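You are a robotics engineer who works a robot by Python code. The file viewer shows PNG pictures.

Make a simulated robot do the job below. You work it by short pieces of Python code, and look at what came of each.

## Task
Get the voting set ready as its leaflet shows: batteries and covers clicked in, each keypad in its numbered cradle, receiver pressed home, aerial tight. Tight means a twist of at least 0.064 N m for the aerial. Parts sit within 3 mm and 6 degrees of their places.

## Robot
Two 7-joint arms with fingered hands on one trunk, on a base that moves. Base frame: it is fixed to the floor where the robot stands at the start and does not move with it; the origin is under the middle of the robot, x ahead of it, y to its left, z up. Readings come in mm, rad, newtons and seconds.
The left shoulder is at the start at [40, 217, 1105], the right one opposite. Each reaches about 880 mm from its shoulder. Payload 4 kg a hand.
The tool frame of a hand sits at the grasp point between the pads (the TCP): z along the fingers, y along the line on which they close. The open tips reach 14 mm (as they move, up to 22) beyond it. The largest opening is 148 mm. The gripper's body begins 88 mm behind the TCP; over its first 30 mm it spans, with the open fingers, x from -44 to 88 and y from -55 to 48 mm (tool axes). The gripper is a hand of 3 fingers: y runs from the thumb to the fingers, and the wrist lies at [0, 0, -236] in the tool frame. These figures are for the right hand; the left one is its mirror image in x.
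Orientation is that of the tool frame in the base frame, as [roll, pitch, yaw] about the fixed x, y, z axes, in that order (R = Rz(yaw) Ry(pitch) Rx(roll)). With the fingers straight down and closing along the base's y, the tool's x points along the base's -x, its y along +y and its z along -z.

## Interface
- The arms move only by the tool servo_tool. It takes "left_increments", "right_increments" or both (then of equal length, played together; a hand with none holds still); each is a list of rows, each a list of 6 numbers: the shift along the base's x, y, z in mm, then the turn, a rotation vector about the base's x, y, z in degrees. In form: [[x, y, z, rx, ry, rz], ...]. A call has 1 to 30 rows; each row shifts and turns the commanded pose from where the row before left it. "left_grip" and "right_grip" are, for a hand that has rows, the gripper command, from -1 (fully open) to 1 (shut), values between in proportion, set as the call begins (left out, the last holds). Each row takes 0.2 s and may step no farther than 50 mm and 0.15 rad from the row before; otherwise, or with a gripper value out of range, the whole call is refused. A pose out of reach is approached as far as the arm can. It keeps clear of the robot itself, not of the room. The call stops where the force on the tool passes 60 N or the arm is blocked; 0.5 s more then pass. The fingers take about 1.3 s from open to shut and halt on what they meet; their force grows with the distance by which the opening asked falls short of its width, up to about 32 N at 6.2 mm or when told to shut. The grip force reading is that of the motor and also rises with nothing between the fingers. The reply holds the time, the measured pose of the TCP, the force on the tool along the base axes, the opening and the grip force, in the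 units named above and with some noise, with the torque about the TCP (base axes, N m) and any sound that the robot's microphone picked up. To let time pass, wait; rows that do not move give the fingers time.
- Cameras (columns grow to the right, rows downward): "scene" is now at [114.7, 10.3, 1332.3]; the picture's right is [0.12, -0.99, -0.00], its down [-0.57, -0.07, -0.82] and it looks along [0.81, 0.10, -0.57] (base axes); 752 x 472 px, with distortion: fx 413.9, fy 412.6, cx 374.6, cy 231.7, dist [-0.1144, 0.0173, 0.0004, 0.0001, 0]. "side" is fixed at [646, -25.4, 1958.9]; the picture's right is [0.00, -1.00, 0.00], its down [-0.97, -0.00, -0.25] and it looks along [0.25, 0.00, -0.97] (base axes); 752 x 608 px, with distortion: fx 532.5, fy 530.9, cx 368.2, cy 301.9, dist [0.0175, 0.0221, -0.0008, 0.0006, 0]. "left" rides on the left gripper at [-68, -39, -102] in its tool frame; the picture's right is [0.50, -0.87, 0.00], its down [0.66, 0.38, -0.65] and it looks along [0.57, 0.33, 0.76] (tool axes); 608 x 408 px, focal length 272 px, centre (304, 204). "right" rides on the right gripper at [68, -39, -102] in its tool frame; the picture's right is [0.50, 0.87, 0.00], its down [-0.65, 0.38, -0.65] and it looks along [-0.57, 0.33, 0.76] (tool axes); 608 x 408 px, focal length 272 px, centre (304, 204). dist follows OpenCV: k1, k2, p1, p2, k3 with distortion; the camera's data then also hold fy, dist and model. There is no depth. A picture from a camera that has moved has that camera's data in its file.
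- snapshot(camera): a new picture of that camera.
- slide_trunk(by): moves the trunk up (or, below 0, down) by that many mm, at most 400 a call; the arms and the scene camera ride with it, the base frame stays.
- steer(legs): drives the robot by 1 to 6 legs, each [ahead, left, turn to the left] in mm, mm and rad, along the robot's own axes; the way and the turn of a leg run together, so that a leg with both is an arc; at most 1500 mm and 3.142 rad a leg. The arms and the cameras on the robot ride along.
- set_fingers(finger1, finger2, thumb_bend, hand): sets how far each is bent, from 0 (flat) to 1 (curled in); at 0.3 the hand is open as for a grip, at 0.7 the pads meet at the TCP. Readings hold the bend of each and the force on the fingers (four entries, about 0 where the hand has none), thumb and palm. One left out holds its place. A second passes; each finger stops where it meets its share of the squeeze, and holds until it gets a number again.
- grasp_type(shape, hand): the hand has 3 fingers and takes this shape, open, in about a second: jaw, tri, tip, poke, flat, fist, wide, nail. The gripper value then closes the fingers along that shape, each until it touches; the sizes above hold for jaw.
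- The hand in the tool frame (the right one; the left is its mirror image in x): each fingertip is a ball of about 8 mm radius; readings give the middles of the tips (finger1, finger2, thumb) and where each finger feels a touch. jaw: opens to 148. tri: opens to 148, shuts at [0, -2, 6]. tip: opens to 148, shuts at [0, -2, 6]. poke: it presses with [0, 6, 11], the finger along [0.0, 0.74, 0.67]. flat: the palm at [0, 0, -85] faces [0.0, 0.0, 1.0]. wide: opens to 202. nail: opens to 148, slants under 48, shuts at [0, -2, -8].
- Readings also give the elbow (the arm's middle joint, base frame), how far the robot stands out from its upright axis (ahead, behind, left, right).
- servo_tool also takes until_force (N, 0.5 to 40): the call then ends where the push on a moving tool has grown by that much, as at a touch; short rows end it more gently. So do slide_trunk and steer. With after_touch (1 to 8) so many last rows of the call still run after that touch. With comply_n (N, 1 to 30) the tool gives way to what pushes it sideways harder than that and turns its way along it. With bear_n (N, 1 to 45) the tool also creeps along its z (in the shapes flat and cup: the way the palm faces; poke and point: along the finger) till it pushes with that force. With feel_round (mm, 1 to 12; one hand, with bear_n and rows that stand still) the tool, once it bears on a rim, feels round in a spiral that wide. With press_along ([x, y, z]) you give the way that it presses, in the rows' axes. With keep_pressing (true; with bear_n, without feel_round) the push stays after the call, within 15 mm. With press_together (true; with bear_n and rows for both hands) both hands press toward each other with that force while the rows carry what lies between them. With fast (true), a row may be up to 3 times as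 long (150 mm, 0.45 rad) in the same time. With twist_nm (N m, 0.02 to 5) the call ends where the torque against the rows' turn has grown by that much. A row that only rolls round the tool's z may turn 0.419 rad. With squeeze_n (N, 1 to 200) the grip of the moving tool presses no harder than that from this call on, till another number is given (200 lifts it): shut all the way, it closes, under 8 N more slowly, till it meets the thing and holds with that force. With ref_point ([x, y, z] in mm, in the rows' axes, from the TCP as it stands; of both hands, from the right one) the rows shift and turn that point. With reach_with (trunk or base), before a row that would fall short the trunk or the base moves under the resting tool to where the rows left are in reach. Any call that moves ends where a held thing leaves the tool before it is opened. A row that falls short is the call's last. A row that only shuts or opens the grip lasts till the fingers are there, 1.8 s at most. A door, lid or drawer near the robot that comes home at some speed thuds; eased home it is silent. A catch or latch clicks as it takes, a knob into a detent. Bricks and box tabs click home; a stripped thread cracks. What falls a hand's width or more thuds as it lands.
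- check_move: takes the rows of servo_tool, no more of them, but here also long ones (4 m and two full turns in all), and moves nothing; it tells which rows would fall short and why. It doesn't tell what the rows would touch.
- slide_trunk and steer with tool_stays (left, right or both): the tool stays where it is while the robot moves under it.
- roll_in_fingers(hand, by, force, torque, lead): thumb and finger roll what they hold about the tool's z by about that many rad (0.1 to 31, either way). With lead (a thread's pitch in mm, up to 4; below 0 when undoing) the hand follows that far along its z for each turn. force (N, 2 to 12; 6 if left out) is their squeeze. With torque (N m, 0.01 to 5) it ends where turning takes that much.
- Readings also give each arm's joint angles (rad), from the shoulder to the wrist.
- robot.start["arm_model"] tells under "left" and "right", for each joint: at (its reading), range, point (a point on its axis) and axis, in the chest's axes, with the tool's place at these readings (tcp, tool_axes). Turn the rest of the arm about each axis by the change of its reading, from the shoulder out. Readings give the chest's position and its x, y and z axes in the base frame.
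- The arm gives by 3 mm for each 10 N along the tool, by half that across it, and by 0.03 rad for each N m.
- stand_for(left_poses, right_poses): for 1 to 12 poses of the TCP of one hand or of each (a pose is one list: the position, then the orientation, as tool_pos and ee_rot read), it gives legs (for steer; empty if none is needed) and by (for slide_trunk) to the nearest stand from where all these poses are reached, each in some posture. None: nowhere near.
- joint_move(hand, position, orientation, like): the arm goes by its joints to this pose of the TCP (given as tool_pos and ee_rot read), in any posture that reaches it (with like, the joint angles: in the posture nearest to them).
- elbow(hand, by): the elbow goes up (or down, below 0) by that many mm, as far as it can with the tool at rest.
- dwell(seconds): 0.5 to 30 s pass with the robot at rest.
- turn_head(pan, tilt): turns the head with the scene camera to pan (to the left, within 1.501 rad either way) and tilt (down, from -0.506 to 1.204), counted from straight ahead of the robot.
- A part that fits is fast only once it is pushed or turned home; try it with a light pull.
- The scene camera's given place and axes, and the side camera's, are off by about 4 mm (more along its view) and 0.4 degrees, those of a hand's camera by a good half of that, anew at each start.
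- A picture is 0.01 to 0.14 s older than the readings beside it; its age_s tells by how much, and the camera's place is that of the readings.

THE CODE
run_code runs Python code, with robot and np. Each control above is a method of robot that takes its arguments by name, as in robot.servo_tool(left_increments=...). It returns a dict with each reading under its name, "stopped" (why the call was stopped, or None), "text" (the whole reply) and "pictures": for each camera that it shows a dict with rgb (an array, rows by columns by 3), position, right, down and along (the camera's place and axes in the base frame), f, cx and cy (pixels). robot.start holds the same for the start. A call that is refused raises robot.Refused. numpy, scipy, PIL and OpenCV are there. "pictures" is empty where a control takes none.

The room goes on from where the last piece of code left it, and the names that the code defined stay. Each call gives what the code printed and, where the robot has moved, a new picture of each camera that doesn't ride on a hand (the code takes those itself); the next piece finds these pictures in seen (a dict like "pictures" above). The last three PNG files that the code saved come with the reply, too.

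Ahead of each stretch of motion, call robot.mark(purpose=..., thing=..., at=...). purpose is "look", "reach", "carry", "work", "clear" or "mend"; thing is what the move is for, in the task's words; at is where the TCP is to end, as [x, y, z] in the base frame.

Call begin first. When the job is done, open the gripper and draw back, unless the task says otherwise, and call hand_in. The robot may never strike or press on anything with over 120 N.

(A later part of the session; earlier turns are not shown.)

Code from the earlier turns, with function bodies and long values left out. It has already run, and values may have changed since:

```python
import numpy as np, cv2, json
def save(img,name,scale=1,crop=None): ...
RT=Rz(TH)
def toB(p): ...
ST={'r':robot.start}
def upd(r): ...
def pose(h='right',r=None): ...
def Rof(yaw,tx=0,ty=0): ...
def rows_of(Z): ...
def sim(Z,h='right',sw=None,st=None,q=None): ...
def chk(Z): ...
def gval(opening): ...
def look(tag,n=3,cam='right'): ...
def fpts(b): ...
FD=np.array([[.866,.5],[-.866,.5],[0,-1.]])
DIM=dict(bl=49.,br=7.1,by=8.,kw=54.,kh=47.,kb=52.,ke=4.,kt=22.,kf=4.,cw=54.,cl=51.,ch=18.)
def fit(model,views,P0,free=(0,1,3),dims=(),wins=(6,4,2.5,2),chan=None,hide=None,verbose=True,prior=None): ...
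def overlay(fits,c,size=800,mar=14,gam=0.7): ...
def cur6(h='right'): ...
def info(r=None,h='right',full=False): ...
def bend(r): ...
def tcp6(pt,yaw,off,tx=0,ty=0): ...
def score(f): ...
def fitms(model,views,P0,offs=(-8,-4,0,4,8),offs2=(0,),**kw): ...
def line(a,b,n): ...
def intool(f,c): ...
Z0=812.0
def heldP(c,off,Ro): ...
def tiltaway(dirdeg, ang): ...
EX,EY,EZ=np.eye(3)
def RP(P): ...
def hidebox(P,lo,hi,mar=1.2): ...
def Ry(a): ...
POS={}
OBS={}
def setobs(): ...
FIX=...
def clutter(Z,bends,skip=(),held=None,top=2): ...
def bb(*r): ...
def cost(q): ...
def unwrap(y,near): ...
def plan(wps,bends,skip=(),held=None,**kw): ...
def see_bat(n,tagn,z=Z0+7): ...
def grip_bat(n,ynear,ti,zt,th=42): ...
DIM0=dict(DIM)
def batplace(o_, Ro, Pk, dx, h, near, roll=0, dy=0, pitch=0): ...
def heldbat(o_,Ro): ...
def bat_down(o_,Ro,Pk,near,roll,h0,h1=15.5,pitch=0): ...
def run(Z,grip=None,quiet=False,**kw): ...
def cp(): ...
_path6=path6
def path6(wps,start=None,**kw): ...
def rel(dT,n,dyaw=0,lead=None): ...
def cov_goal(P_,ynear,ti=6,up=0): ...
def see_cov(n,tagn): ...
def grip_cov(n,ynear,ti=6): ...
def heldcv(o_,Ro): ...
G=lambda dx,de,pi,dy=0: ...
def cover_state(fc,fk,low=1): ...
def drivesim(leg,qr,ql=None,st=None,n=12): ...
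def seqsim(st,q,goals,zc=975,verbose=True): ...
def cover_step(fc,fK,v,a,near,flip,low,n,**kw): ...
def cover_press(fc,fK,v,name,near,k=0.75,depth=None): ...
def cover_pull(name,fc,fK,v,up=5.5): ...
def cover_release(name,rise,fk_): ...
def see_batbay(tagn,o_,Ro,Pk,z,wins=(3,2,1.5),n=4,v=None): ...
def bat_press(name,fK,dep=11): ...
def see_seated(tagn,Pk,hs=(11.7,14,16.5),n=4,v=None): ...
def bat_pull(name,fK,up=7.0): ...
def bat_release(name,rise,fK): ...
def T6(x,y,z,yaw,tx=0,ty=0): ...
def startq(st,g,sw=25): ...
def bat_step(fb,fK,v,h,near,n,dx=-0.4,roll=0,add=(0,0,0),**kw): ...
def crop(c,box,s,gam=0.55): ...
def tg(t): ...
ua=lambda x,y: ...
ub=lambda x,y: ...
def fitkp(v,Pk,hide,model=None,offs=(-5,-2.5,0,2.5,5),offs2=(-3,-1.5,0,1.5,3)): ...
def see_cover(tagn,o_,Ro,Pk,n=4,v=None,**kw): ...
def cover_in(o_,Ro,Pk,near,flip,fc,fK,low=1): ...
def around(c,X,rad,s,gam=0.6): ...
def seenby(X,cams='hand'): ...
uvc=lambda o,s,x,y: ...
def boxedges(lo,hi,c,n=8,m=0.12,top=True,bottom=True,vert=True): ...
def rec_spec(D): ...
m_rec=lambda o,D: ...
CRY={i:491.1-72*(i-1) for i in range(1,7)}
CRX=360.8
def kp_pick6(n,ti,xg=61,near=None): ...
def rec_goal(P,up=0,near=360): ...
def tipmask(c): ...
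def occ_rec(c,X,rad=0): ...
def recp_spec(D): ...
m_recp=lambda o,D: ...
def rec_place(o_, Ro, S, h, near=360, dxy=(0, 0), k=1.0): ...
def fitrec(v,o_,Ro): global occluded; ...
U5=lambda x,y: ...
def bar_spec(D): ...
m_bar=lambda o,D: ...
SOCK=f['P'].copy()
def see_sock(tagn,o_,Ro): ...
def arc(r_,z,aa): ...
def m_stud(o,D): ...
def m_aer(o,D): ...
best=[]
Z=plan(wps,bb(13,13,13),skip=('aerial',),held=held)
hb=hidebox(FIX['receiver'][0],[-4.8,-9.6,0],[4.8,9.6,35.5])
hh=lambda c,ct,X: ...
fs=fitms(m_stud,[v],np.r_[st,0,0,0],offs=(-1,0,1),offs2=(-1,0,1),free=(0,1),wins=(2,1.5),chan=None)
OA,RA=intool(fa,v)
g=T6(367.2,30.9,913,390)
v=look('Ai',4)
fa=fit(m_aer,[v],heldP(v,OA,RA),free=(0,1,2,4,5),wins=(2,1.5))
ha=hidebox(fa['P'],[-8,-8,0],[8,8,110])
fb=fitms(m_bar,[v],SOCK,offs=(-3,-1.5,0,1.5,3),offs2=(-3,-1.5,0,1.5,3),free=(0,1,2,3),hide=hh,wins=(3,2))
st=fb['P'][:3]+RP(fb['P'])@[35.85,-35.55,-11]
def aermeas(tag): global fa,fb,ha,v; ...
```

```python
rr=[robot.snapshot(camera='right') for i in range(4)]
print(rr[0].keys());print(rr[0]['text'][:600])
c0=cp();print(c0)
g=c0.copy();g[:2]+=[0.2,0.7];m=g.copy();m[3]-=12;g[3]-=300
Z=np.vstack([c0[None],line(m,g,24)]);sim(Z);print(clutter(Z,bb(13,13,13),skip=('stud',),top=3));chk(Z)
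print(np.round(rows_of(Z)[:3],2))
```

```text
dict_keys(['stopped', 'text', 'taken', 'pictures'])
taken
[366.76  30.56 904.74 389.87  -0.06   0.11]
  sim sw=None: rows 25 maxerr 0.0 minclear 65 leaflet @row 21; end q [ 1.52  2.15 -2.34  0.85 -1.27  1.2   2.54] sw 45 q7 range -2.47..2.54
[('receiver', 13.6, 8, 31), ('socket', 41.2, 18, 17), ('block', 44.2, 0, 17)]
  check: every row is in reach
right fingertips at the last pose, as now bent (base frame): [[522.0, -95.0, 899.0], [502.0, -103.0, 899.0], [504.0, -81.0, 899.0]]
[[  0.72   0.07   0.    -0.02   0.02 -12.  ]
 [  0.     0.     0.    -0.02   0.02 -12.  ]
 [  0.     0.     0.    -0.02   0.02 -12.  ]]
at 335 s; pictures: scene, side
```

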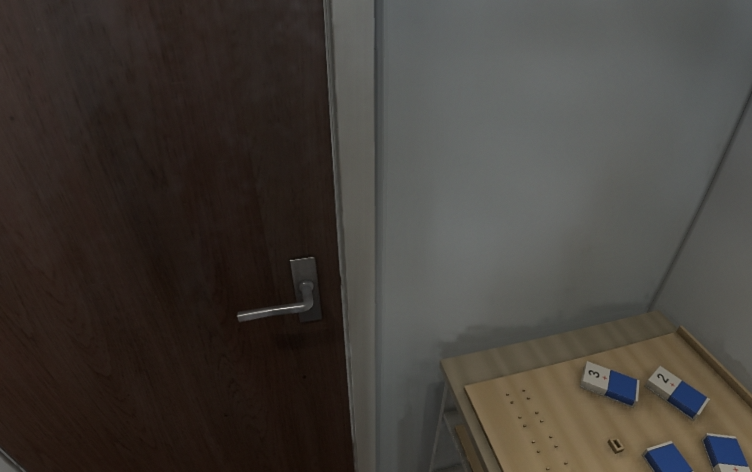

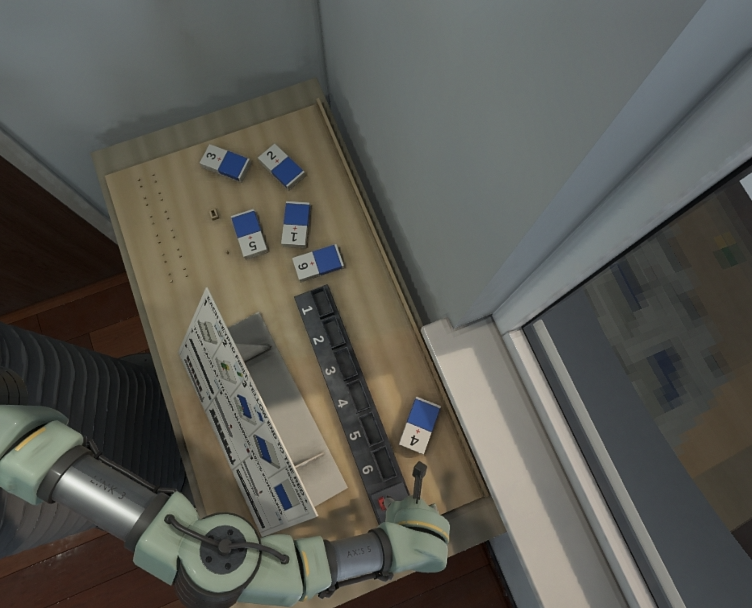

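```python
robot.mark(purpose='work',thing='aerial',at=toB(np.array([367.0,31.2,902])).tolist())
g=c0.copy();g[:2]+=[0.2,0.7];m=g.copy();m[3]-=7;g[3]-=302
Z=np.vstack([c0[None],line(m,g,24)])
r=run(Z,grip=1,squeeze_n=8,bear_n=2,twist_nm=0.07)
aermeas('Ak')
```

```text
t 340.9 stop None | [367.09  30.64 902.81  88.11   0.36   0.09] | F [1.61 1.09 1.4 ] M [ 0.03 -0.03 -0.02] w 11.6 gf 7.8
   ff [7.2, 7.2, 0.1, 0.0, 6.0, 0.0] tips [[10.6, 5.9, 5.6], [-11.3, 6.5, 5.5], [-0.4, -12.3, 6.0]] | q7 2.45 sw 62 clear (81, 'leaflet')
   >> ['right_touch: [[6.8, 2.8, 6.9], [-6.0, 4.8, 5.8], [-0.3, -6.6, 4.9]]']
   miss [ 0.13 -0.62 -1.93  0.24  0.42 -0.02] | tcp reading miss [ 0.4  -0.45 -1.04]
fit [367.27  31.41 847.87  58.31   1.22  -0.77] {} n 56 med 0.12 in 0.95
52.35138 [ 0.44  0.25 54.94] [-0.02  0.01 -1.  ]
fit [330.66  65.25 854.28   0.6    0.     0.  ] {} n 56 med 0.17 in 0.96
stud by bar [366.78  30.07 843.28] aerial - stud [0.48 1.34 4.59]
at 341 s; pictures: scene, side, a.png
```

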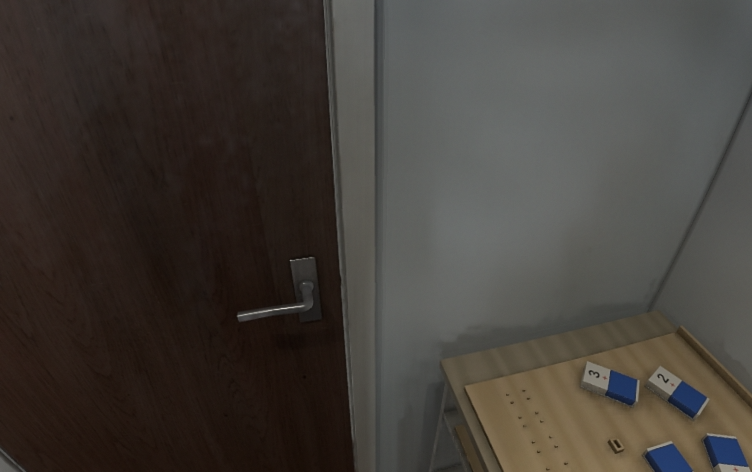

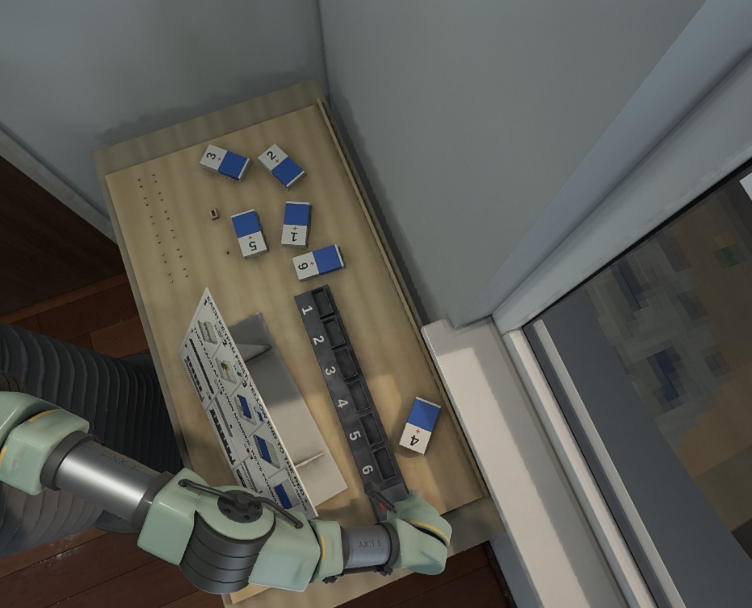

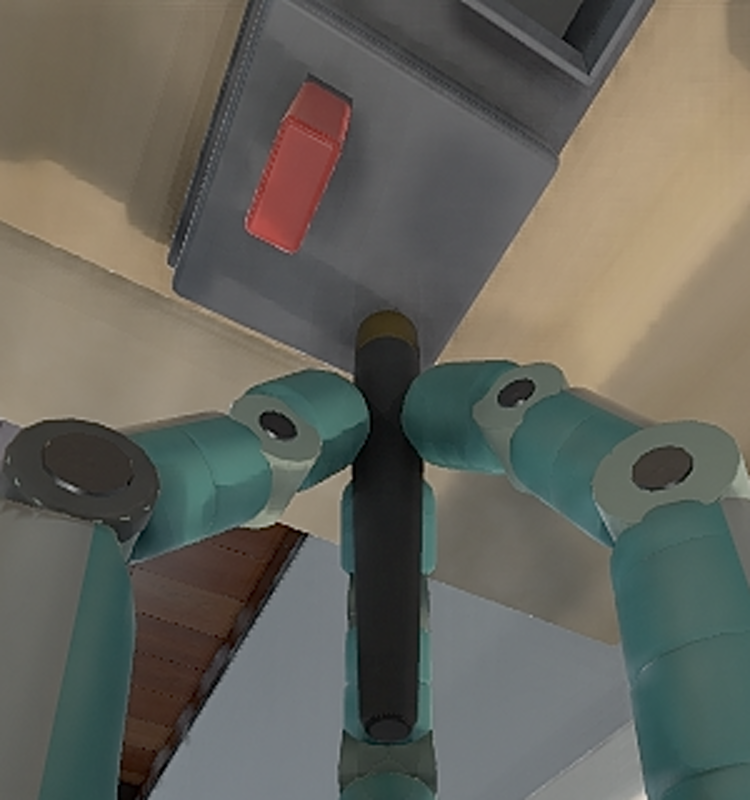

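```python
c0=cp();print(c0)
m=c0.copy();m[:3]=[367.3,31.3,904.0];m[4:]=0
g=m.copy();g[3]=392
Z=np.vstack([c0[None],line(m,g,14)]);print(np.round(rows_of(Z)[:3],2));sim(Z);print(clutter(Z,bb(20,20,20),skip=('stud',),top=3))
r=run(Z,grip=gval(23),squeeze_n=20)
v=look('Al',4)
fa=fitms(m_aer,[v],[367.3,31.3,848,0,0,0],offs=(-1.5,0,1.5),offs2=(-1.5,0,1.5),free=(0,1,2),wins=(2.5,2));print(score(fa),intool(fa,v)[0])
ha=hidebox(fa['P'],[-8,-8,0],[8,8,110])
fb=fitms(m_bar,[v],SOCK,offs=(-3,-1.5,0,1.5,3),offs2=(-3,-1.5,0,1.5,3),free=(0,1,2,3),hide=hh,wins=(3,2))
st=fb['P'][:3]+RP(fb['P'])@[35.75,-35.55,-11];print('stud by bar',st,'aerial - stud',fa['P'][:3]-st)
save(crop(v,(150,0,450,320),2.5,0.7),'a.png')
```

```text
[367.05  31.07 904.22  87.95   0.09   0.1 ]
[[ 0.3  -0.15 -0.22 -0.13  0.04 -0.  ]
 [ 0.    0.    0.    0.    0.   21.72]
 [ 0.    0.    0.    0.    0.   21.72]]
  sim sw=None: rows 15 maxerr 0.0 minclear 67 leaflet @row 2; end q [ 1.59  2.18 -2.27  0.83 -1.44  1.27 -2.73] sw 37 q7 range -2.73..2.48
[('receiver', 9.1, 5, 15), ('socket', 37.2, 5, 17), ('block', 43.5, 1, 17)]
t 344.5 stop None | [367.28  30.08 901.45 392.26   0.02   0.28] | F [-0.39  0.37  0.2 ] M [-0.01  0.01  0.01] w 22.3 gf 0.1
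   ff [0.1, 0.1, 0.1, 0.0, 0.0, 0.0] tips [[16.8, 9.9, 6.1], [-16.5, 10.7, 5.9], [0.4, -19.4, 6.5]] | q7 -2.76 sw 36 clear (69, 'leaflet')
   miss [-0.02 -1.22 -2.55  0.26  0.02  0.28] | tcp reading miss [-0.85 -1.96 -2.3 ]
fit [368.04  32.02 848.46   0.     0.     0.  ] {} n 70 med 0.14 in 0.90
60.238358 [ 1.88 -1.07 52.99]
fit [331.44  66.1  855.39   0.51   0.     0.  ] {} n 28 med 0.05 in 1.00
stud by bar [367.51  30.87 844.39] aerial - stud [0.53 1.15 4.07]
at 344 s; pictures: scene, side, a.png
```

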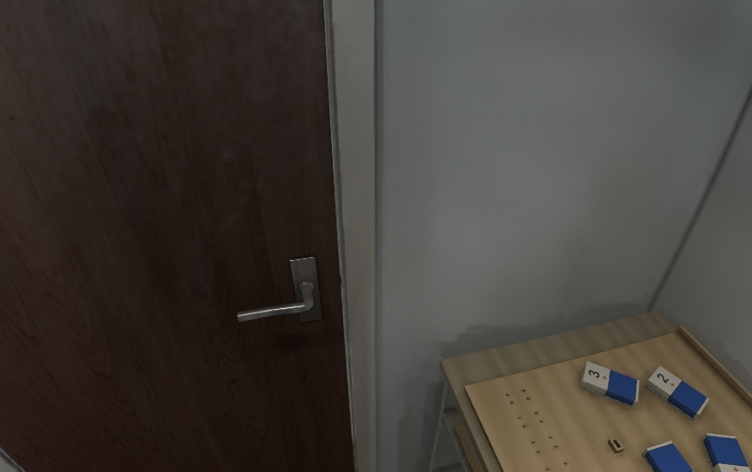

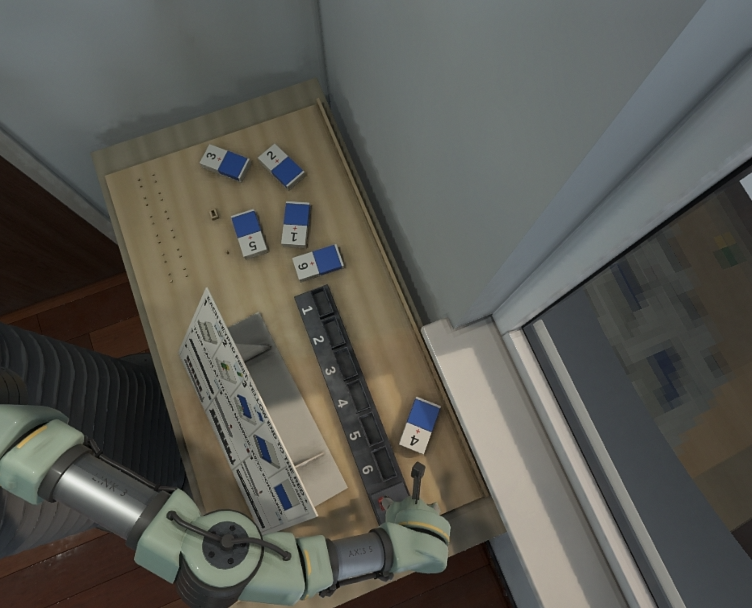

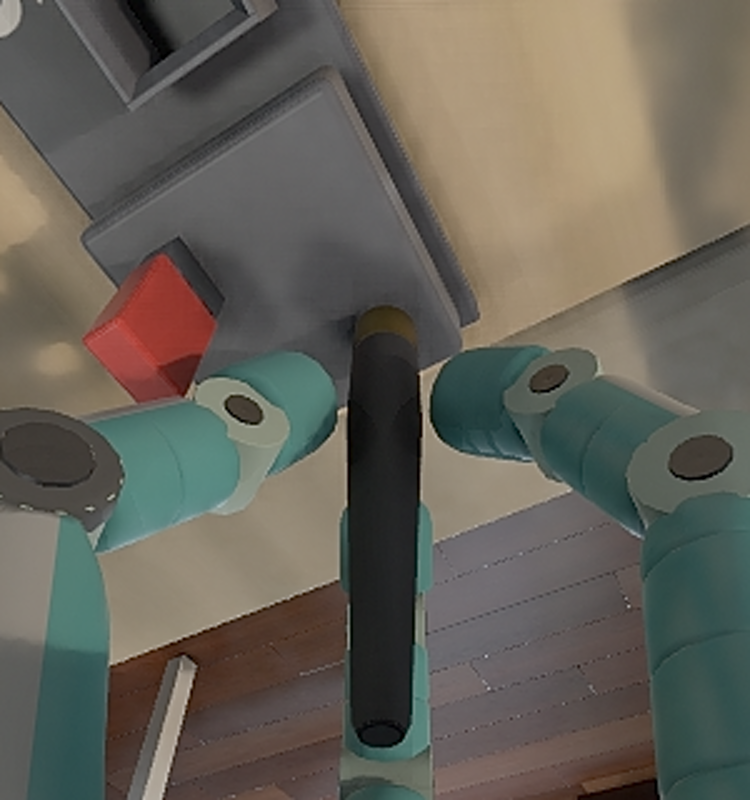

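```python
r=run(rel([0.4,1.2,1.5],1),grip=1,squeeze_n=8)
c0=cp();g=c0.copy();g[3]-=305
Z=line(c0,g,21)
r=run(Z,bear_n=1.5,twist_nm=0.07)
aermeas('Am')
```

```text
t 345.2 stop None | [367.41  31.25 904.17 392.11   0.08   0.26] | F [-0.15  0.17  1.3 ] M [-0.01 -0.01  0.01] w 6.7 gf 4.2
   ff [1.7, 1.9, 0.1, 0.1, 2.5, 0.0] tips [[12.3, 7.1, 6.9], [-11.5, 7.3, 7.8], [0.1, -14.0, 7.1]] | q7 -2.75 sw 36 clear (70, 'leaflet')
   >> ['right_touch: [[7.5, 3.0, 7.9], [-5.7, 5.1, 7.0], [0.3, -7.4, 7.0]]']
   miss [-0.14 -0.7  -0.48  0.02  0.07  0.16] | tcp reading miss [ 0.46 -2.47 -1.65]
t 350.0 stop None | [367.09  30.74 901.35  87.1    0.32  -0.06] | F [ 1.88 -0.42  2.5 ] M [ 0.02 -0.03  0.  ] w 10.0 gf 7.9
   ff [8.1, 6.8, 0.0, 0.0, 5.8, 0.0] tips [[12.1, 5.6, 6.4], [-11.1, 7.0, 6.3], [0.1, -13.0, 5.5]] | q7 2.44 sw 67 clear (82, 'leaflet')
   >> ['right_touch: [[6.3, 4.2, 6.9], [-5.5, 3.9, 6.1], [-0.1, -7.4, 6.2]]']
   miss [-0.51 -0.65 -2.93  0.    0.29 -0.21] | tcp reading miss [-0.41 -1.81 -1.78]
fit [367.09  31.68 847.01  57.31   0.77  -0.51] {} n 56 med 0.09 in 0.91
49.1581 [ 0.64 -0.09 54.34] [-0.01  0.01 -1.  ]
fit [330.49  65.53 854.05   0.59   0.     0.  ] {} n 55 med 0.13 in 0.98
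stud by bar [366.6   30.35 843.05] aerial - stud [0.49 1.33 3.96]
at 350 s; pictures: scene, side, a.png
```

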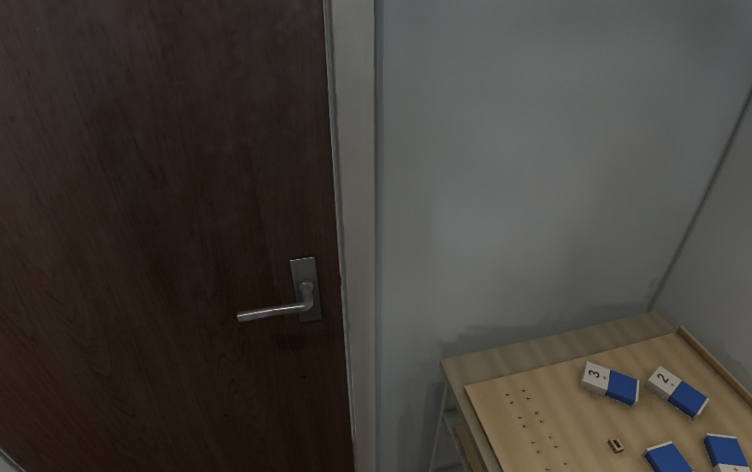

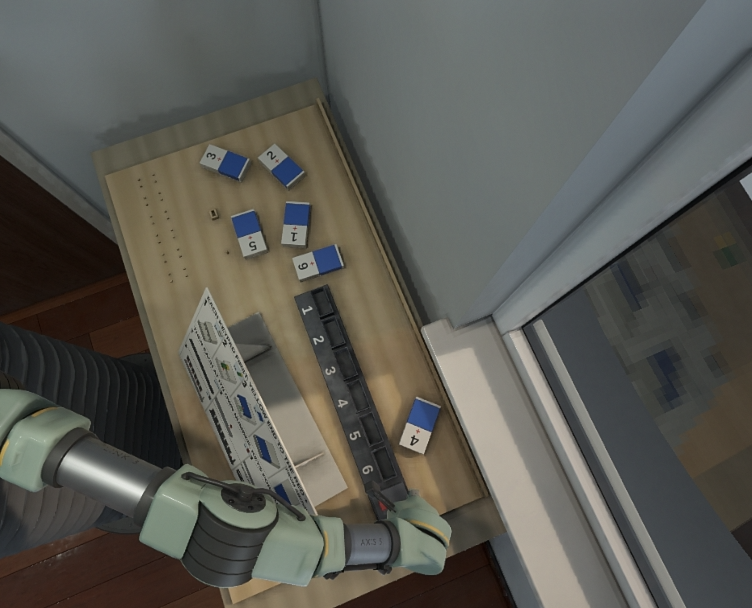

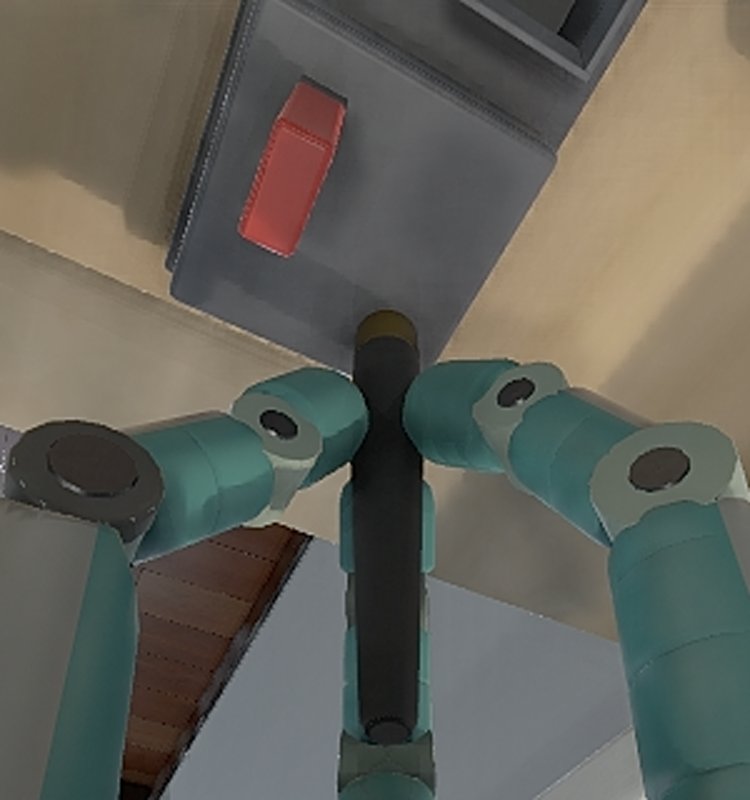

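```python
def aer_back(tag,yaw1=394):
    c6=cur6();F=np.array(ST['r']['right_ft_force'])@RT
    c0=cp();c0[:3]=(c6[:3]+pose()[0])/2-np.array([0.15,0.15,0.3])*F
    m=c0.copy();m[:3]=[367.5,31.4,903.5];m[4:]=0;g=m.copy();g[3]=yaw1
    Z=np.vstack([c0[None],line(m,g,int(np.ceil(abs(yaw1-m[3])/23)))])
    r=run(Z,grip=gval(23),squeeze_n=20,quiet=True)
    v=look(tag,3)
    fa=fitms(m_aer,[v],[367.6,31.6,847.5,0,0,0],offs=(-1.5,0,1.5),offs2=(-1.5,0,1.5),free=(0,1,2),wins=(2.5,2),verbose=False)
    ha_=hidebox(fa['P'],[-8,-8,0],[8,8,110])
    fb=fitms(m_bar,[v],SOCK,offs=(-1.5,0,1.5),offs2=(-1.5,0,1.5),free=(0,1,2,3),hide=lambda c,ct,X:hb(c,ct,X)|ha_(c,ct,X),wins=(3,2),verbose=False)
    st=fb['P'][:3]+RP(fb['P'])@[35.75,-35.55,-11];c6=cur6();d=fa['P'][:2]-c6[:2]
    print('back: stop',r['stopped'],'tcp',c6,'aerial - stud',fa['P'][:3]-st,'aerial - tcp',d,'score',round(score(fa)))
    return d
def aer_stroke(d,ang=315,step=18):
    dd=np.clip(0.6*(d-[0.2,0.5]),-1.2,1.2)
    r=run(rel([dd[0],dd[1],0],1),grip=1,squeeze_n=8,quiet=True)
    c0=cp();g=c0.copy();g[3]-=ang
    return run(line(c0,g,int(np.ceil(ang/step))),twist_nm=0.07)
for i in range(2):
    d=aer_back('An%d'%i)
    r=aer_stroke(d)
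    if r['stopped']:break
aermeas('Ao')
```

```text
Traceback (most recent call last):
  File "code197", line 20, in <module>
    d=aer_back('An%d'%i)
  File "code197", line 8, in aer_back
    fa=fitms(m_aer,[v],[367.6,31.6,847.5,0,0,0],offs=(-1.5,0,1.5),offs2=(-1.5,0,1.5),free=(0,1,2),wins=(2.5,2),verbose=False)
  File "code21", line 18, in fitms
    P=np.array(P0,float);P[:2]+=d*np.array([np.cos(a),np.sin(a)])+e*np.array([-np.sin(a),np.cos(a)]);f=fit(model,views,P,verbose=False,**kw);sc_=score(f)
                                                                                                       ~~~^^^^^^^^^^^^^^^^^^^^^^^^^^^^^^^^^^
TypeError: fit() got multiple values for keyword argument 'verbose'
at 354 s; pictures: scene, side
```

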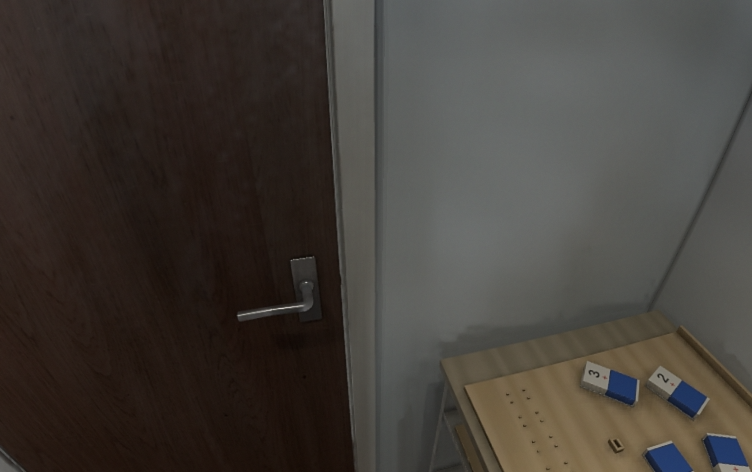

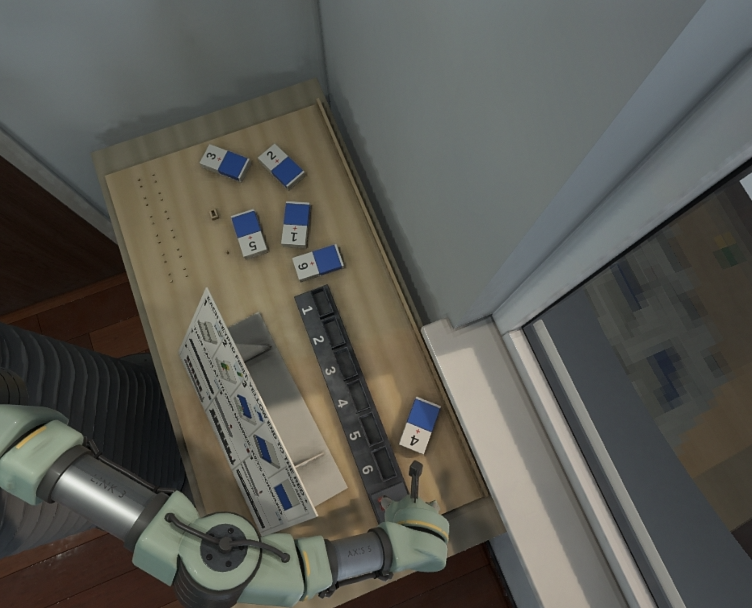

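```python
def aer_meas2(tag):
    v=look(tag,3)
    fa=fitms(m_aer,[v],[367.6,31.6,847.5,0,0,0],offs=(-1.5,0,1.5),offs2=(-1.5,0,1.5),free=(0,1,2),wins=(2.5,2))
    ha_=hidebox(fa['P'],[-8,-8,0],[8,8,110])
    fb=fitms(m_bar,[v],SOCK,offs=(-1.5,0,1.5),offs2=(-1.5,0,1.5),free=(0,1,2,3),hide=lambda c,ct,X:hb(c,ct,X)|ha_(c,ct,X),wins=(3,2))
    st=fb['P'][:3]+RP(fb['P'])@[35.75,-35.55,-11];c6=cur6();d=fa['P'][:2]-c6[:2]
    print('back: tcp',c6,'aerial - stud',fa['P'][:3]-st,'aerial - tcp',d,'score',round(score(fa)))
    return d
def aer_back(tag,yaw1=394):
    c6=cur6();F=np.array(ST['r']['right_ft_force'])@RT
    c0=cp();c0[:3]=(c6[:3]+pose()[0])/2-np.array([0.15,0.15,0.3])*F
    m=c0.copy();m[:3]=[367.5,31.4,903.5];m[4:]=0;g=m.copy();g[3]=yaw1
    Z=np.vstack([c0[None],line(m,g,int(np.ceil(abs(yaw1-m[3])/23)))])
    r=run(Z,grip=gval(23),squeeze_n=20,quiet=True);assert not r['stopped'],r['stopped']
    return aer_meas2(tag)
info()
d=aer_meas2('An0')
r=aer_stroke(d)
aermeas('Ao')
```

```text
t 353.6 stop None | [366.89  32.38 905.57 394.14   0.15   0.09] | F [ 0.67 -1.02  1.7 ] M [-0.01  0.01 -0.02] w 22.6 gf 0.1
   ff [0.0, 0.0, 0.0, 0.0, 0.0, 0.0] tips [[16.4, 8.9, 6.4], [-16.9, 9.9, 6.1], [-0.6, -19.1, 5.2]] | q7 -2.77 sw 36 clear (73, 'leaflet')
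fit [367.43  32.01 849.31   0.     0.     0.  ] {} n 68 med 0.16 in 0.88
fit [333.82  67.6  865.14   0.62   0.     0.  ] {} n 32 med 0.1 in 0.94
back: tcp [366.89  32.38 905.57 394.14   0.15   0.09] aerial - stud [-2.52 -0.43 -4.82] aerial - tcp [ 0.54 -0.37] score 57
t 359.0 stop None | [366.65  32.55 903.48  79.08   0.29   0.11] | F [-2.18 -1.72  1.2 ] M [0.03 0.02 0.03] w 10.7 gf 5.5
   ff [4.6, 5.0, 0.1, 0.0, 5.2, 0.0] tips [[10.9, 5.7, 6.7], [-12.5, 6.6, 6.3], [0.6, -13.6, 6.5]] | q7 2.67 sw 52 clear (79, 'leaflet')
   >> ['right_touch: [[6.1, 2.6, 5.9], [-7.4, 2.5, 6.3], [0.1, -7.5, 6.3]]']
   miss [-1.12  1.21 -0.4   0.04  0.22  0.08] | tcp reading miss [0.77 1.14 0.41]
fit [365.37  34.27 853.52  49.28  -1.94   1.73] {} n 50 med 0.34 in 0.76
36.74455 [ 1.21 -1.44 49.97] [ 0.05 -0.02 -1.  ]
fit [328.94  65.98 856.29   0.25   0.     0.  ] {} n 50 med 0.14 in 1.00
stud by bar [364.84  30.58 845.29] aerial - stud [0.53 3.69 8.23]
at 359 s; pictures: scene, side, a.png
```

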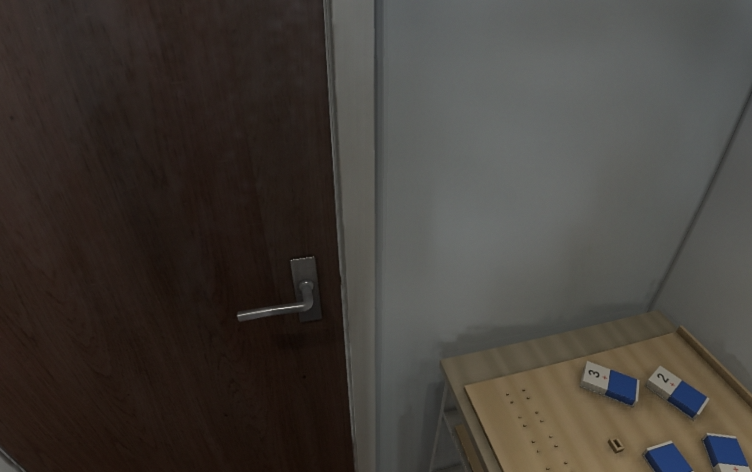

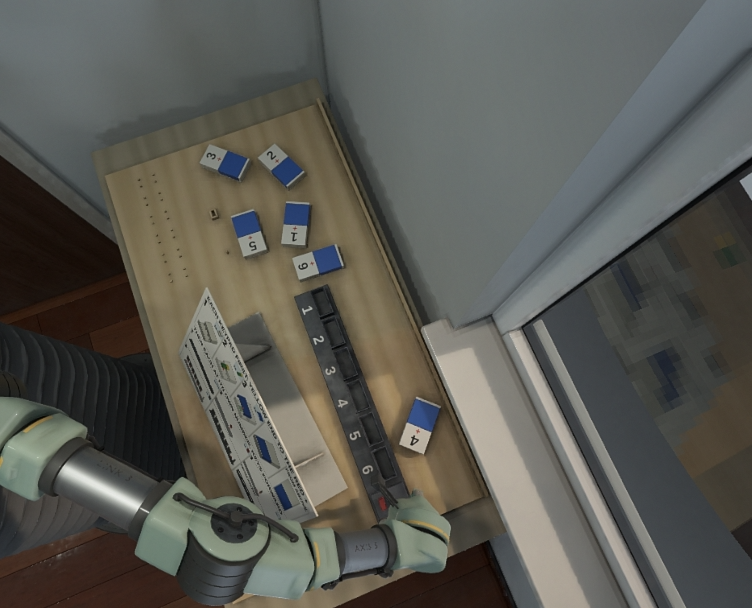

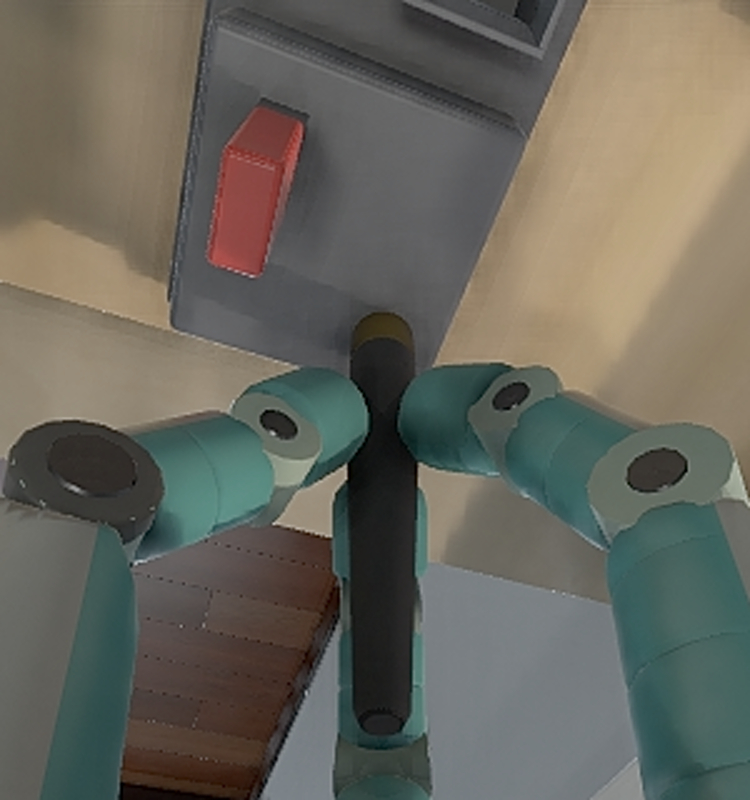

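```python
def aer_stroke(d,ang=315,step=13,sq=12):
    dd=np.clip(0.6*(d-[0.2,0.5]),-1.2,1.2)
    r=run(np.vstack([rel([dd[0],dd[1],0],1),rel([dd[0],dd[1],0],1)[1:]]),grip=1,squeeze_n=sq)
    c0=cp();ys=np.r_[0,np.cumsum(np.r_[3,5,7,9,[step]*30])];ys=ys[ys<=ang]
    Z=np.tile(c0,(len(ys),1));Z[:,3]-=ys
    return run(Z,twist_nm=0.07)
d=aer_back('An1')
r=aer_stroke(d)
v=look('Ap',3);save(crop(v,(150,0,450,320),2.5,0.7),'a.png')
```

```text
fit [367.84  32.05 847.82   0.     0.     0.  ] {} n 72 med 0.17 in 0.88
fit [334.53  67.51 864.98   0.64   0.     0.  ] {} n 33 med 0.15 in 0.94
back: tcp [366.94  30.75 904.25 394.21  -0.11   0.03] aerial - stud [-2.83 -0.31 -6.15] aerial - tcp [0.9 1.3] score 59
t 364.0 stop None | [367.43  30.72 904.62 394.05  -0.1    0.16] | F [-0.43  0.81  0.3 ] M [-0.01 -0.01  0.  ] w 10.2 gf 8.9
   ff [8.4, 6.5, 0.0, 0.0, 8.4, 0.0] tips [[10.5, 6.4, 6.6], [-9.5, 5.7, 5.5], [0.2, -12.5, 6.0]] | q7 -2.78 sw 37 clear (72, 'leaflet')
   >> ['right_touch: [[6.7, 3.6, 5.8], [-5.9, 2.5, 5.6], [1.0, -8.7, 5.5]]']
   miss [-0.49 -0.82  0.85 -0.02 -0.06  0.15] | tcp reading miss [ 0.63 -1.53  0.53]
t 368.8 stop stopped in row 22 (right hand): the torque grew by the amount asked; the commanded pose is now the measured one | [365.12  30.44 903.33 162.51   0.07   0.29] | F [-3.47  2.12 -0.6 ] M [ 0.02 -0.01  0.1 ] w 8.6 gf 11.8
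   ff [12.0, 16.0, 0.0, 0.1, 10.5, 0.0] tips [[10.0, 2.4, 5.1], [-8.6, 12.5, 4.7], [-0.3, -10.8, 5.1]] | q7 1.24 sw 45 clear (73, 'leaflet')
   >> ['right_touch: [[5.4, 2.9, 4.9], [-5.8, 6.6, 5.0], [-1.8, -5.9, 5.8]]', 'stopped in row 22 (right hand): the torque grew by the amount asked; the commanded pose is now the measured one']
   miss [-2.82 -0.69 -0.68 78.44  0.13  0.23] | tcp reading miss [-2.32 -0.07 -0.81]
at 369 s; pictures: scene, side, a.png
```

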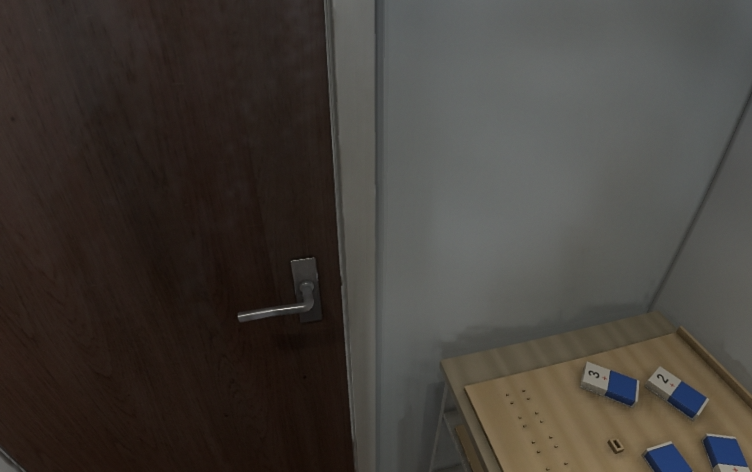

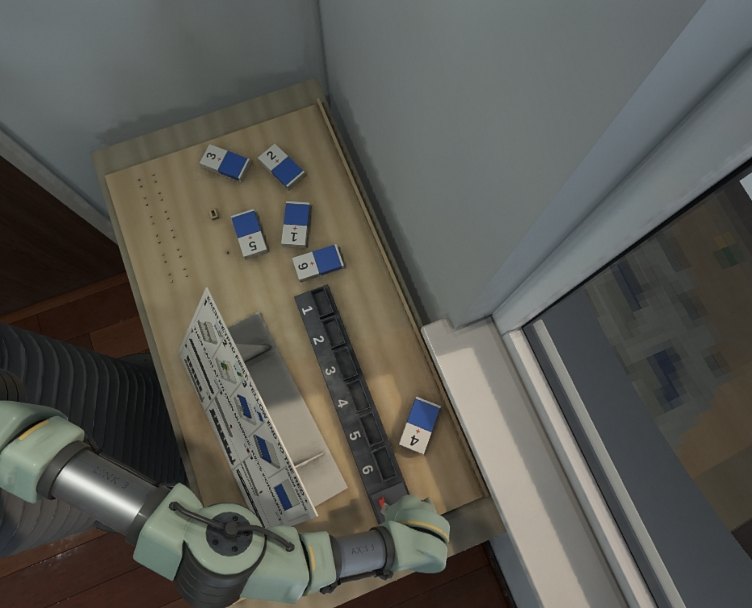

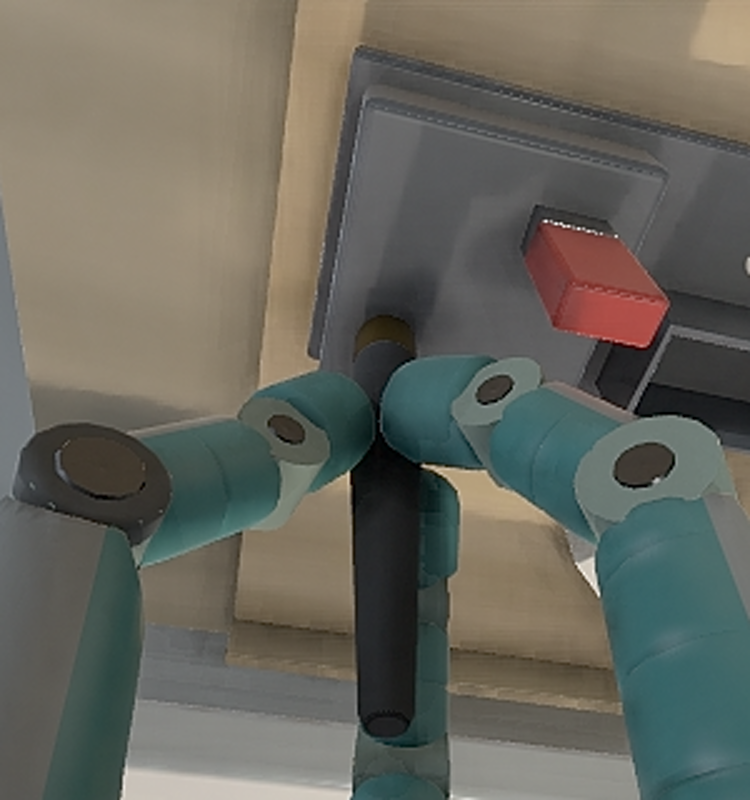

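```python
r=upd(robot.dwell(seconds=0.6));print(r['text'])
r=upd(robot.dwell(seconds=0.5));info()
```

```text
time: 369.4
left_tool_pos: [659.9, 987.9, 447.5]
left_ee_rot: [-2.956, -0.056, -2.035]
left_ft_force: [-0.1, 0.4, -0.2]
left_mean force: [-0.26, 0.26, -0.38]
left_ft_torque: [-0.03, -0.01, 0.0]
left_width: 148.1
left_grasp_force: 0.1
left_shape: jaw
left_bend: [0.3, 0.3, 0.3]
left_finger forces: [0.0, 0.0, 0.1, 0.0, 0.1, 0.0]
left_fingertips: [[-70.9, 41.0, 6.1], [70.9, 40.7, 6.1], [0.0, -81.7, 6.3]]
left_joint angles: [-0.138, 0.518, -1.407, 0.792, -0.981, -0.23, -1.127]
left_elbow: [636.6, 1065.5, 954.5]
right_tool_pos: [507.9, -91.8, 903.2]
right_ee_rot: [3.141, -0.006, 1.644]
right_ft_force: [-0.4, 4.7, 0.5]
right_mean force: [0.15, 4.56, 0.12]
right_ft_torque: [0.01, 0.0, 0.1]
right_width: 8.6
right_grasp_force: 12.2
right_shape: jaw
right_bend: [0.69, 0.67, 0.68]
right_finger forces: [12.0, 16.1, 0.0, 0.0, 10.7, 0.0]
right_fingertips: [[10.0, 2.4, 5.1], [-8.6, 12.5, 4.7], [-0.3, -10.8, 5.1]]
right_touch: [[5.0, 2.5, 4.9], [-6.1, 6.7, 5.7], [-1.2, -5.4, 5.5]]
right_joint angles: [1.541, 2.15, -2.354, 0.815, -1.274, 1.216, 1.234]
right_elbow: [515.3, 152.6, 1269.4]
trunk travel left (down, up): [-454.0, 52.0]
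robot x, y, heading: [641.1, 696.2, 0.024]
stands out: [276.0, 276.0, 436.0, 834.0]
chest position: [644.8, 690.0, 1281.7]
chest axes: [[0.9997, 0.0237, 0.0003], [-0.0237, 0.9997, 0.0008], [-0.0003, -0.0008, 1.0]]
head pan, tilt: [0.122, 0.602]
t 369.9 stop None | [365.13  30.42 903.31 162.57   0.08   0.31] | F [-4.09  1.61  0.6 ] M [ 0.02 -0.03  0.12] w 8.6 gf 12.3
   ff [11.9, 16.3, 0.0, 0.0, 10.6, 0.0] tips [[10.0, 2.4, 5.1], [-8.6, 12.5, 4.7], [-0.3, -10.8, 5.1]] | q7 1.23 sw 44 clear (73, 'leaflet')
   >> ['right_mean force: [0.31, 4.45, -0.43]', 'right_touch: [[4.5, 2.7, 5.2], [-5.8, 7.4, 6.5], [-1.5, -5.6, 5.6]]']
at 370 s; pictures: scene, side
```

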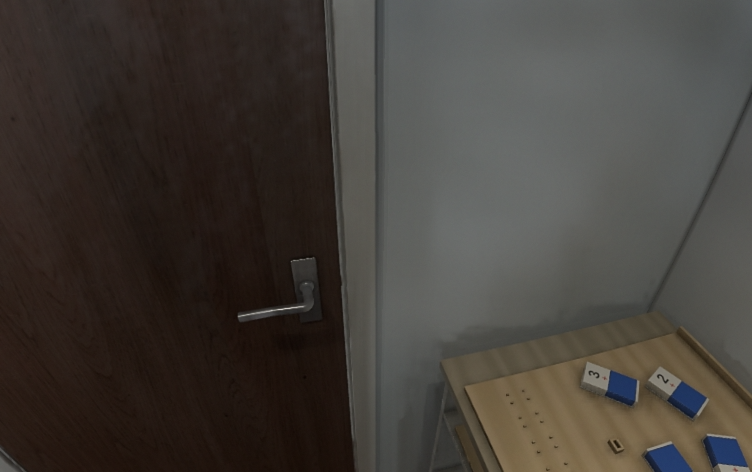

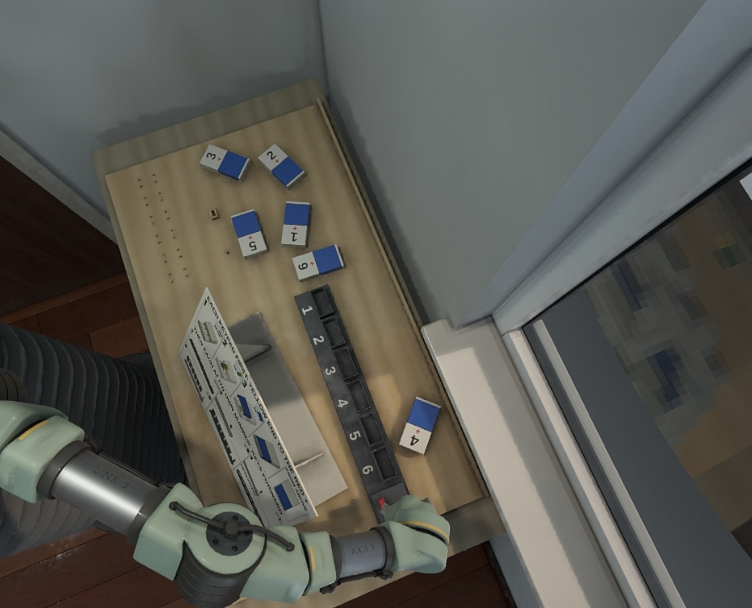

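```python
FIX.pop('stud',None)
FIX['aerial']=(np.array([367.6,31.7,845,0,0,0.]),[-7,-7,0],[7,7,110]);setobs()
for r_ in (82,60,45,37,20):print(r_,np.round(fpts(bend(r_)),1).tolist())
print(FD)
# clearance at the cradle with a seated neighbour
def seatedP(n):return np.array([CRX+11,CRY[n],823+30.6,0,0,0.])
OBS['N6']=(np.array([361,CRY[6],823,0,0,0.]),[-11,-26.9,0],[11,26.9,103.3])
for zb in (845,840,836,832,828,823):
    row=[]
    for rr in (37,40,43):
        z=tcp6([361,CRY[5],zb+30.6+63],270,[0,18.5,6]);row.append([c for c in clutter([z],bb(rr,rr,45),top=9) if c[0]=='N6'][0][1])
    z=tcp6([361,CRY[6],zb+30.6+63],270,[0,18.5,6])
    print(zb,row,clutter([z],bb(43,43,45),skip=('N6',),top=2))
setobs()
```

```text
82 [[38.0, -97.0], [64.6, -46.6], [75.5, -16.3], [82.0, 6.0]]
60 [[38.0, -97.0], [60.4, -43.8], [62.4, -13.2], [60.0, 6.0]]
45 [[38.0, -97.0], [57.5, -41.9], [53.4, -11.1], [45.0, 6.0]]
37 [[38.0, -97.0], [56.0, -40.9], [48.7, -10.0], [37.0, 6.0]]
20 [[38.0, -97.0], [50.7, -39.1], [35.6, -8.5], [20.0, 6.0]]
[[ 0.87  0.5 ]
 [-0.87  0.5 ]
 [ 0.   -1.  ]]
845 [8.4, 6.6, 5.1] [('aerial', 37.9, 0, 10), ('receiver', 45.3, 0, 17)]
840 [5.5, 3.3, 1.2] [('aerial', 37.3, 0, 9), ('receiver', 41.1, 0, 17)]
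836 [3.3, 1.4, -1.0] [('aerial', 36.8, 0, 9), ('receiver', 37.8, 0, 17)]
832 [1.2, -0.5, -2.7] [('receiver', 34.6, 0, 17), ('aerial', 36.3, 0, 8)]
828 [-1.0, -2.4, -4.4] [('receiver', 31.6, 0, 17), ('aerial', 35.9, 0, 7)]
823 [-3.6, -4.8, -6.4] [('receiver', 28.1, 0, 17), ('aerial', 35.3, 0, 7)]
at 370 s; pictures: none, as the robot has not moved
```

```python
PIN=np.array([0,18.5,6.])
def kp_pose(P,ti,xg=64,zg=12,near=None,dz=0):
    a=np.radians(P[3]);pt=P[:3]+[xg*np.cos(a),xg*np.sin(a),zg+dz];pt[2]=Z0+zg+dz;y=P[3]+90
    if near is not None:y=unwrap(y,near)
    return tcp6(pt,y,PIN,*tiltaway(P[3],ti))
def kp_arc(P,pin0,ths,tis,yaw,dr=0):
    # pinch point pin0 swings about the keypad's bottom front edge
    a=np.radians(P[3]);u=np.array([np.cos(a),np.sin(a),0]);E=np.r_[P[:2],Z0]-30.6*u
    d=pin0-E;x,z=d@u,d[2];lat=d-x*u-z*EZ;out=[]
    for th,ti in zip(ths,tis):
        c,s=np.cos(np.radians(th)),np.sin(np.radians(th));k=1+dr*np.sin(np.radians(th))/np.hypot(x,z)
        out.append(tcp6(E+lat+k*((x*c-z*s)*u+(x*s+z*c)*EZ),yaw,PIN,*tiltaway(P[3],ti)))
    return np.array(out)
c0=cp();q0=np.array(ST['r']['right_joint angles'])
for ti in (20,25,30):
    print('tilt',ti)
    G=kp_pose(POS['K6'],ti,near=270);H=G.copy();H[2]+=50
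    Z=path6([T6(366.5,31,990,c0[3]),T6(378,300,990,230),T6(385,520,975,262),T6(372,578,925,267,*G[4:]*0.8),H,G]);q=sim(Z);print('  ',clutter(Z[8:],bb(45,45,45),top=4))
    pin0=G[:3]+Rof(*G[3:])@PIN
    A_=kp_arc(POS['K6'],pin0,np.linspace(0,90,10),np.interp(np.linspace(0,90,10),[0,30,85],[ti,ti,0]),G[3]);q=sim(A_,q=q);print('  ',clutter(A_,bb(37,37,45),skip=('K6',),top=3))
    e=tcp6([361,CRY[6],823+94.6],270,PIN);e2=e.copy();e2[2]+=45;a2=A_[-1].copy();a2[2]=e2[2]
    Z2=_path6([a2,e2,e],start=A_[-1]);sim(Z2,q=q)
print(G)
```

```text
tilt 20
  sim sw=None: rows 23 maxerr 0.0 minclear 32 leaflet @row 22; end q [ 0.62  1.35 -1.19  1.7  -2.61  1.31  1.46] sw 19 q7 range 0.94..1.46
   [('K6', 2.2, 15, 53), ('barplate', 4.4, 15, 15), ('K1', 8.1, 15, 29), ('cradles', 13.4, 13, 15)]
  sim sw=None: rows 9 maxerr 0.0 minclear 40 leaflet @row 0; end q [ 0.94  1.25 -1.1   0.9  -2.11  1.61  0.39] sw 3 q7 range 0.39..1.43
   [('barplate', 9.0, 0, 13), ('K1', 10.8, 0, 29), ('cradles', 13.9, 1, 11)]
  sim sw=None: rows 17 maxerr 0.0 minclear 45 backwall @row 0; end q [ 1.15  2.09 -2.13  1.23 -1.18  0.98 -0.22] sw 53 q7 range -0.22..0.47
tilt 25
  sim sw=None: rows 23 maxerr 0.0 minclear 17 leaflet @row 22; end q [ 0.6   1.34 -1.21  1.76 -2.77  1.38  1.55] sw 19 q7 range 0.95..1.55
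   [('K6', 2.7, 15, 17), ('barplate', 4.1, 15, 15), ('K1', 8.4, 15, 29), ('cradles', 13.5, 13, 15)]
  sim sw=None: rows 9 maxerr 0.0 minclear 24 leaflet @row 0; end q [ 0.93  1.25 -1.1   0.9  -2.11  1.61  0.39] sw 3 q7 range 0.39..1.52
   [('barplate', 8.6, 0, 13), ('K1', 11.1, 0, 29), ('cradles', 14.3, 1, 11)]
  sim sw=None: rows 17 maxerr 0.0 minclear 45 backwall @row 0; end q [ 1.15  2.09 -2.13  1.23 -1.18  0.97 -0.22] sw 53 q7 range -0.22..0.47
tilt 30
  sim sw=None: rows 24 maxerr 10.7 minclear 3 leaflet @row 22; end q [ 0.76  1.33 -1.43  1.8  -2.86  1.42  1.67] sw 22 q7 range 0.94..1.67
   [('K6', 2.7, 16, 17), ('barplate', 3.7, 16, 14), ('K1', 8.6, 16, 29), ('cradles', 13.6, 14, 15)]
  sim sw=None: rows 9 maxerr 2.6 minclear 11 leaflet @row 0; end q [ 1.05  1.26 -1.31  0.9  -2.    1.55  0.42] sw 9 q7 range 0.42..1.64
   [('barplate', 7.9, 0, 11), ('K1', 11.4, 0, 29), ('cradles', 14.7, 1, 11)]
  sim sw=None: rows 17 maxerr 0.0 minclear 45 backwall @row 0; end q [ 1.29  2.13 -2.11  1.23 -1.38  1.08 -0.18] sw 44 q7 range -0.18..0.46
[355.62 584.78 838.45 267.68  -1.22 -29.98]
at 370 s; pictures: none, as the robot has not moved
```

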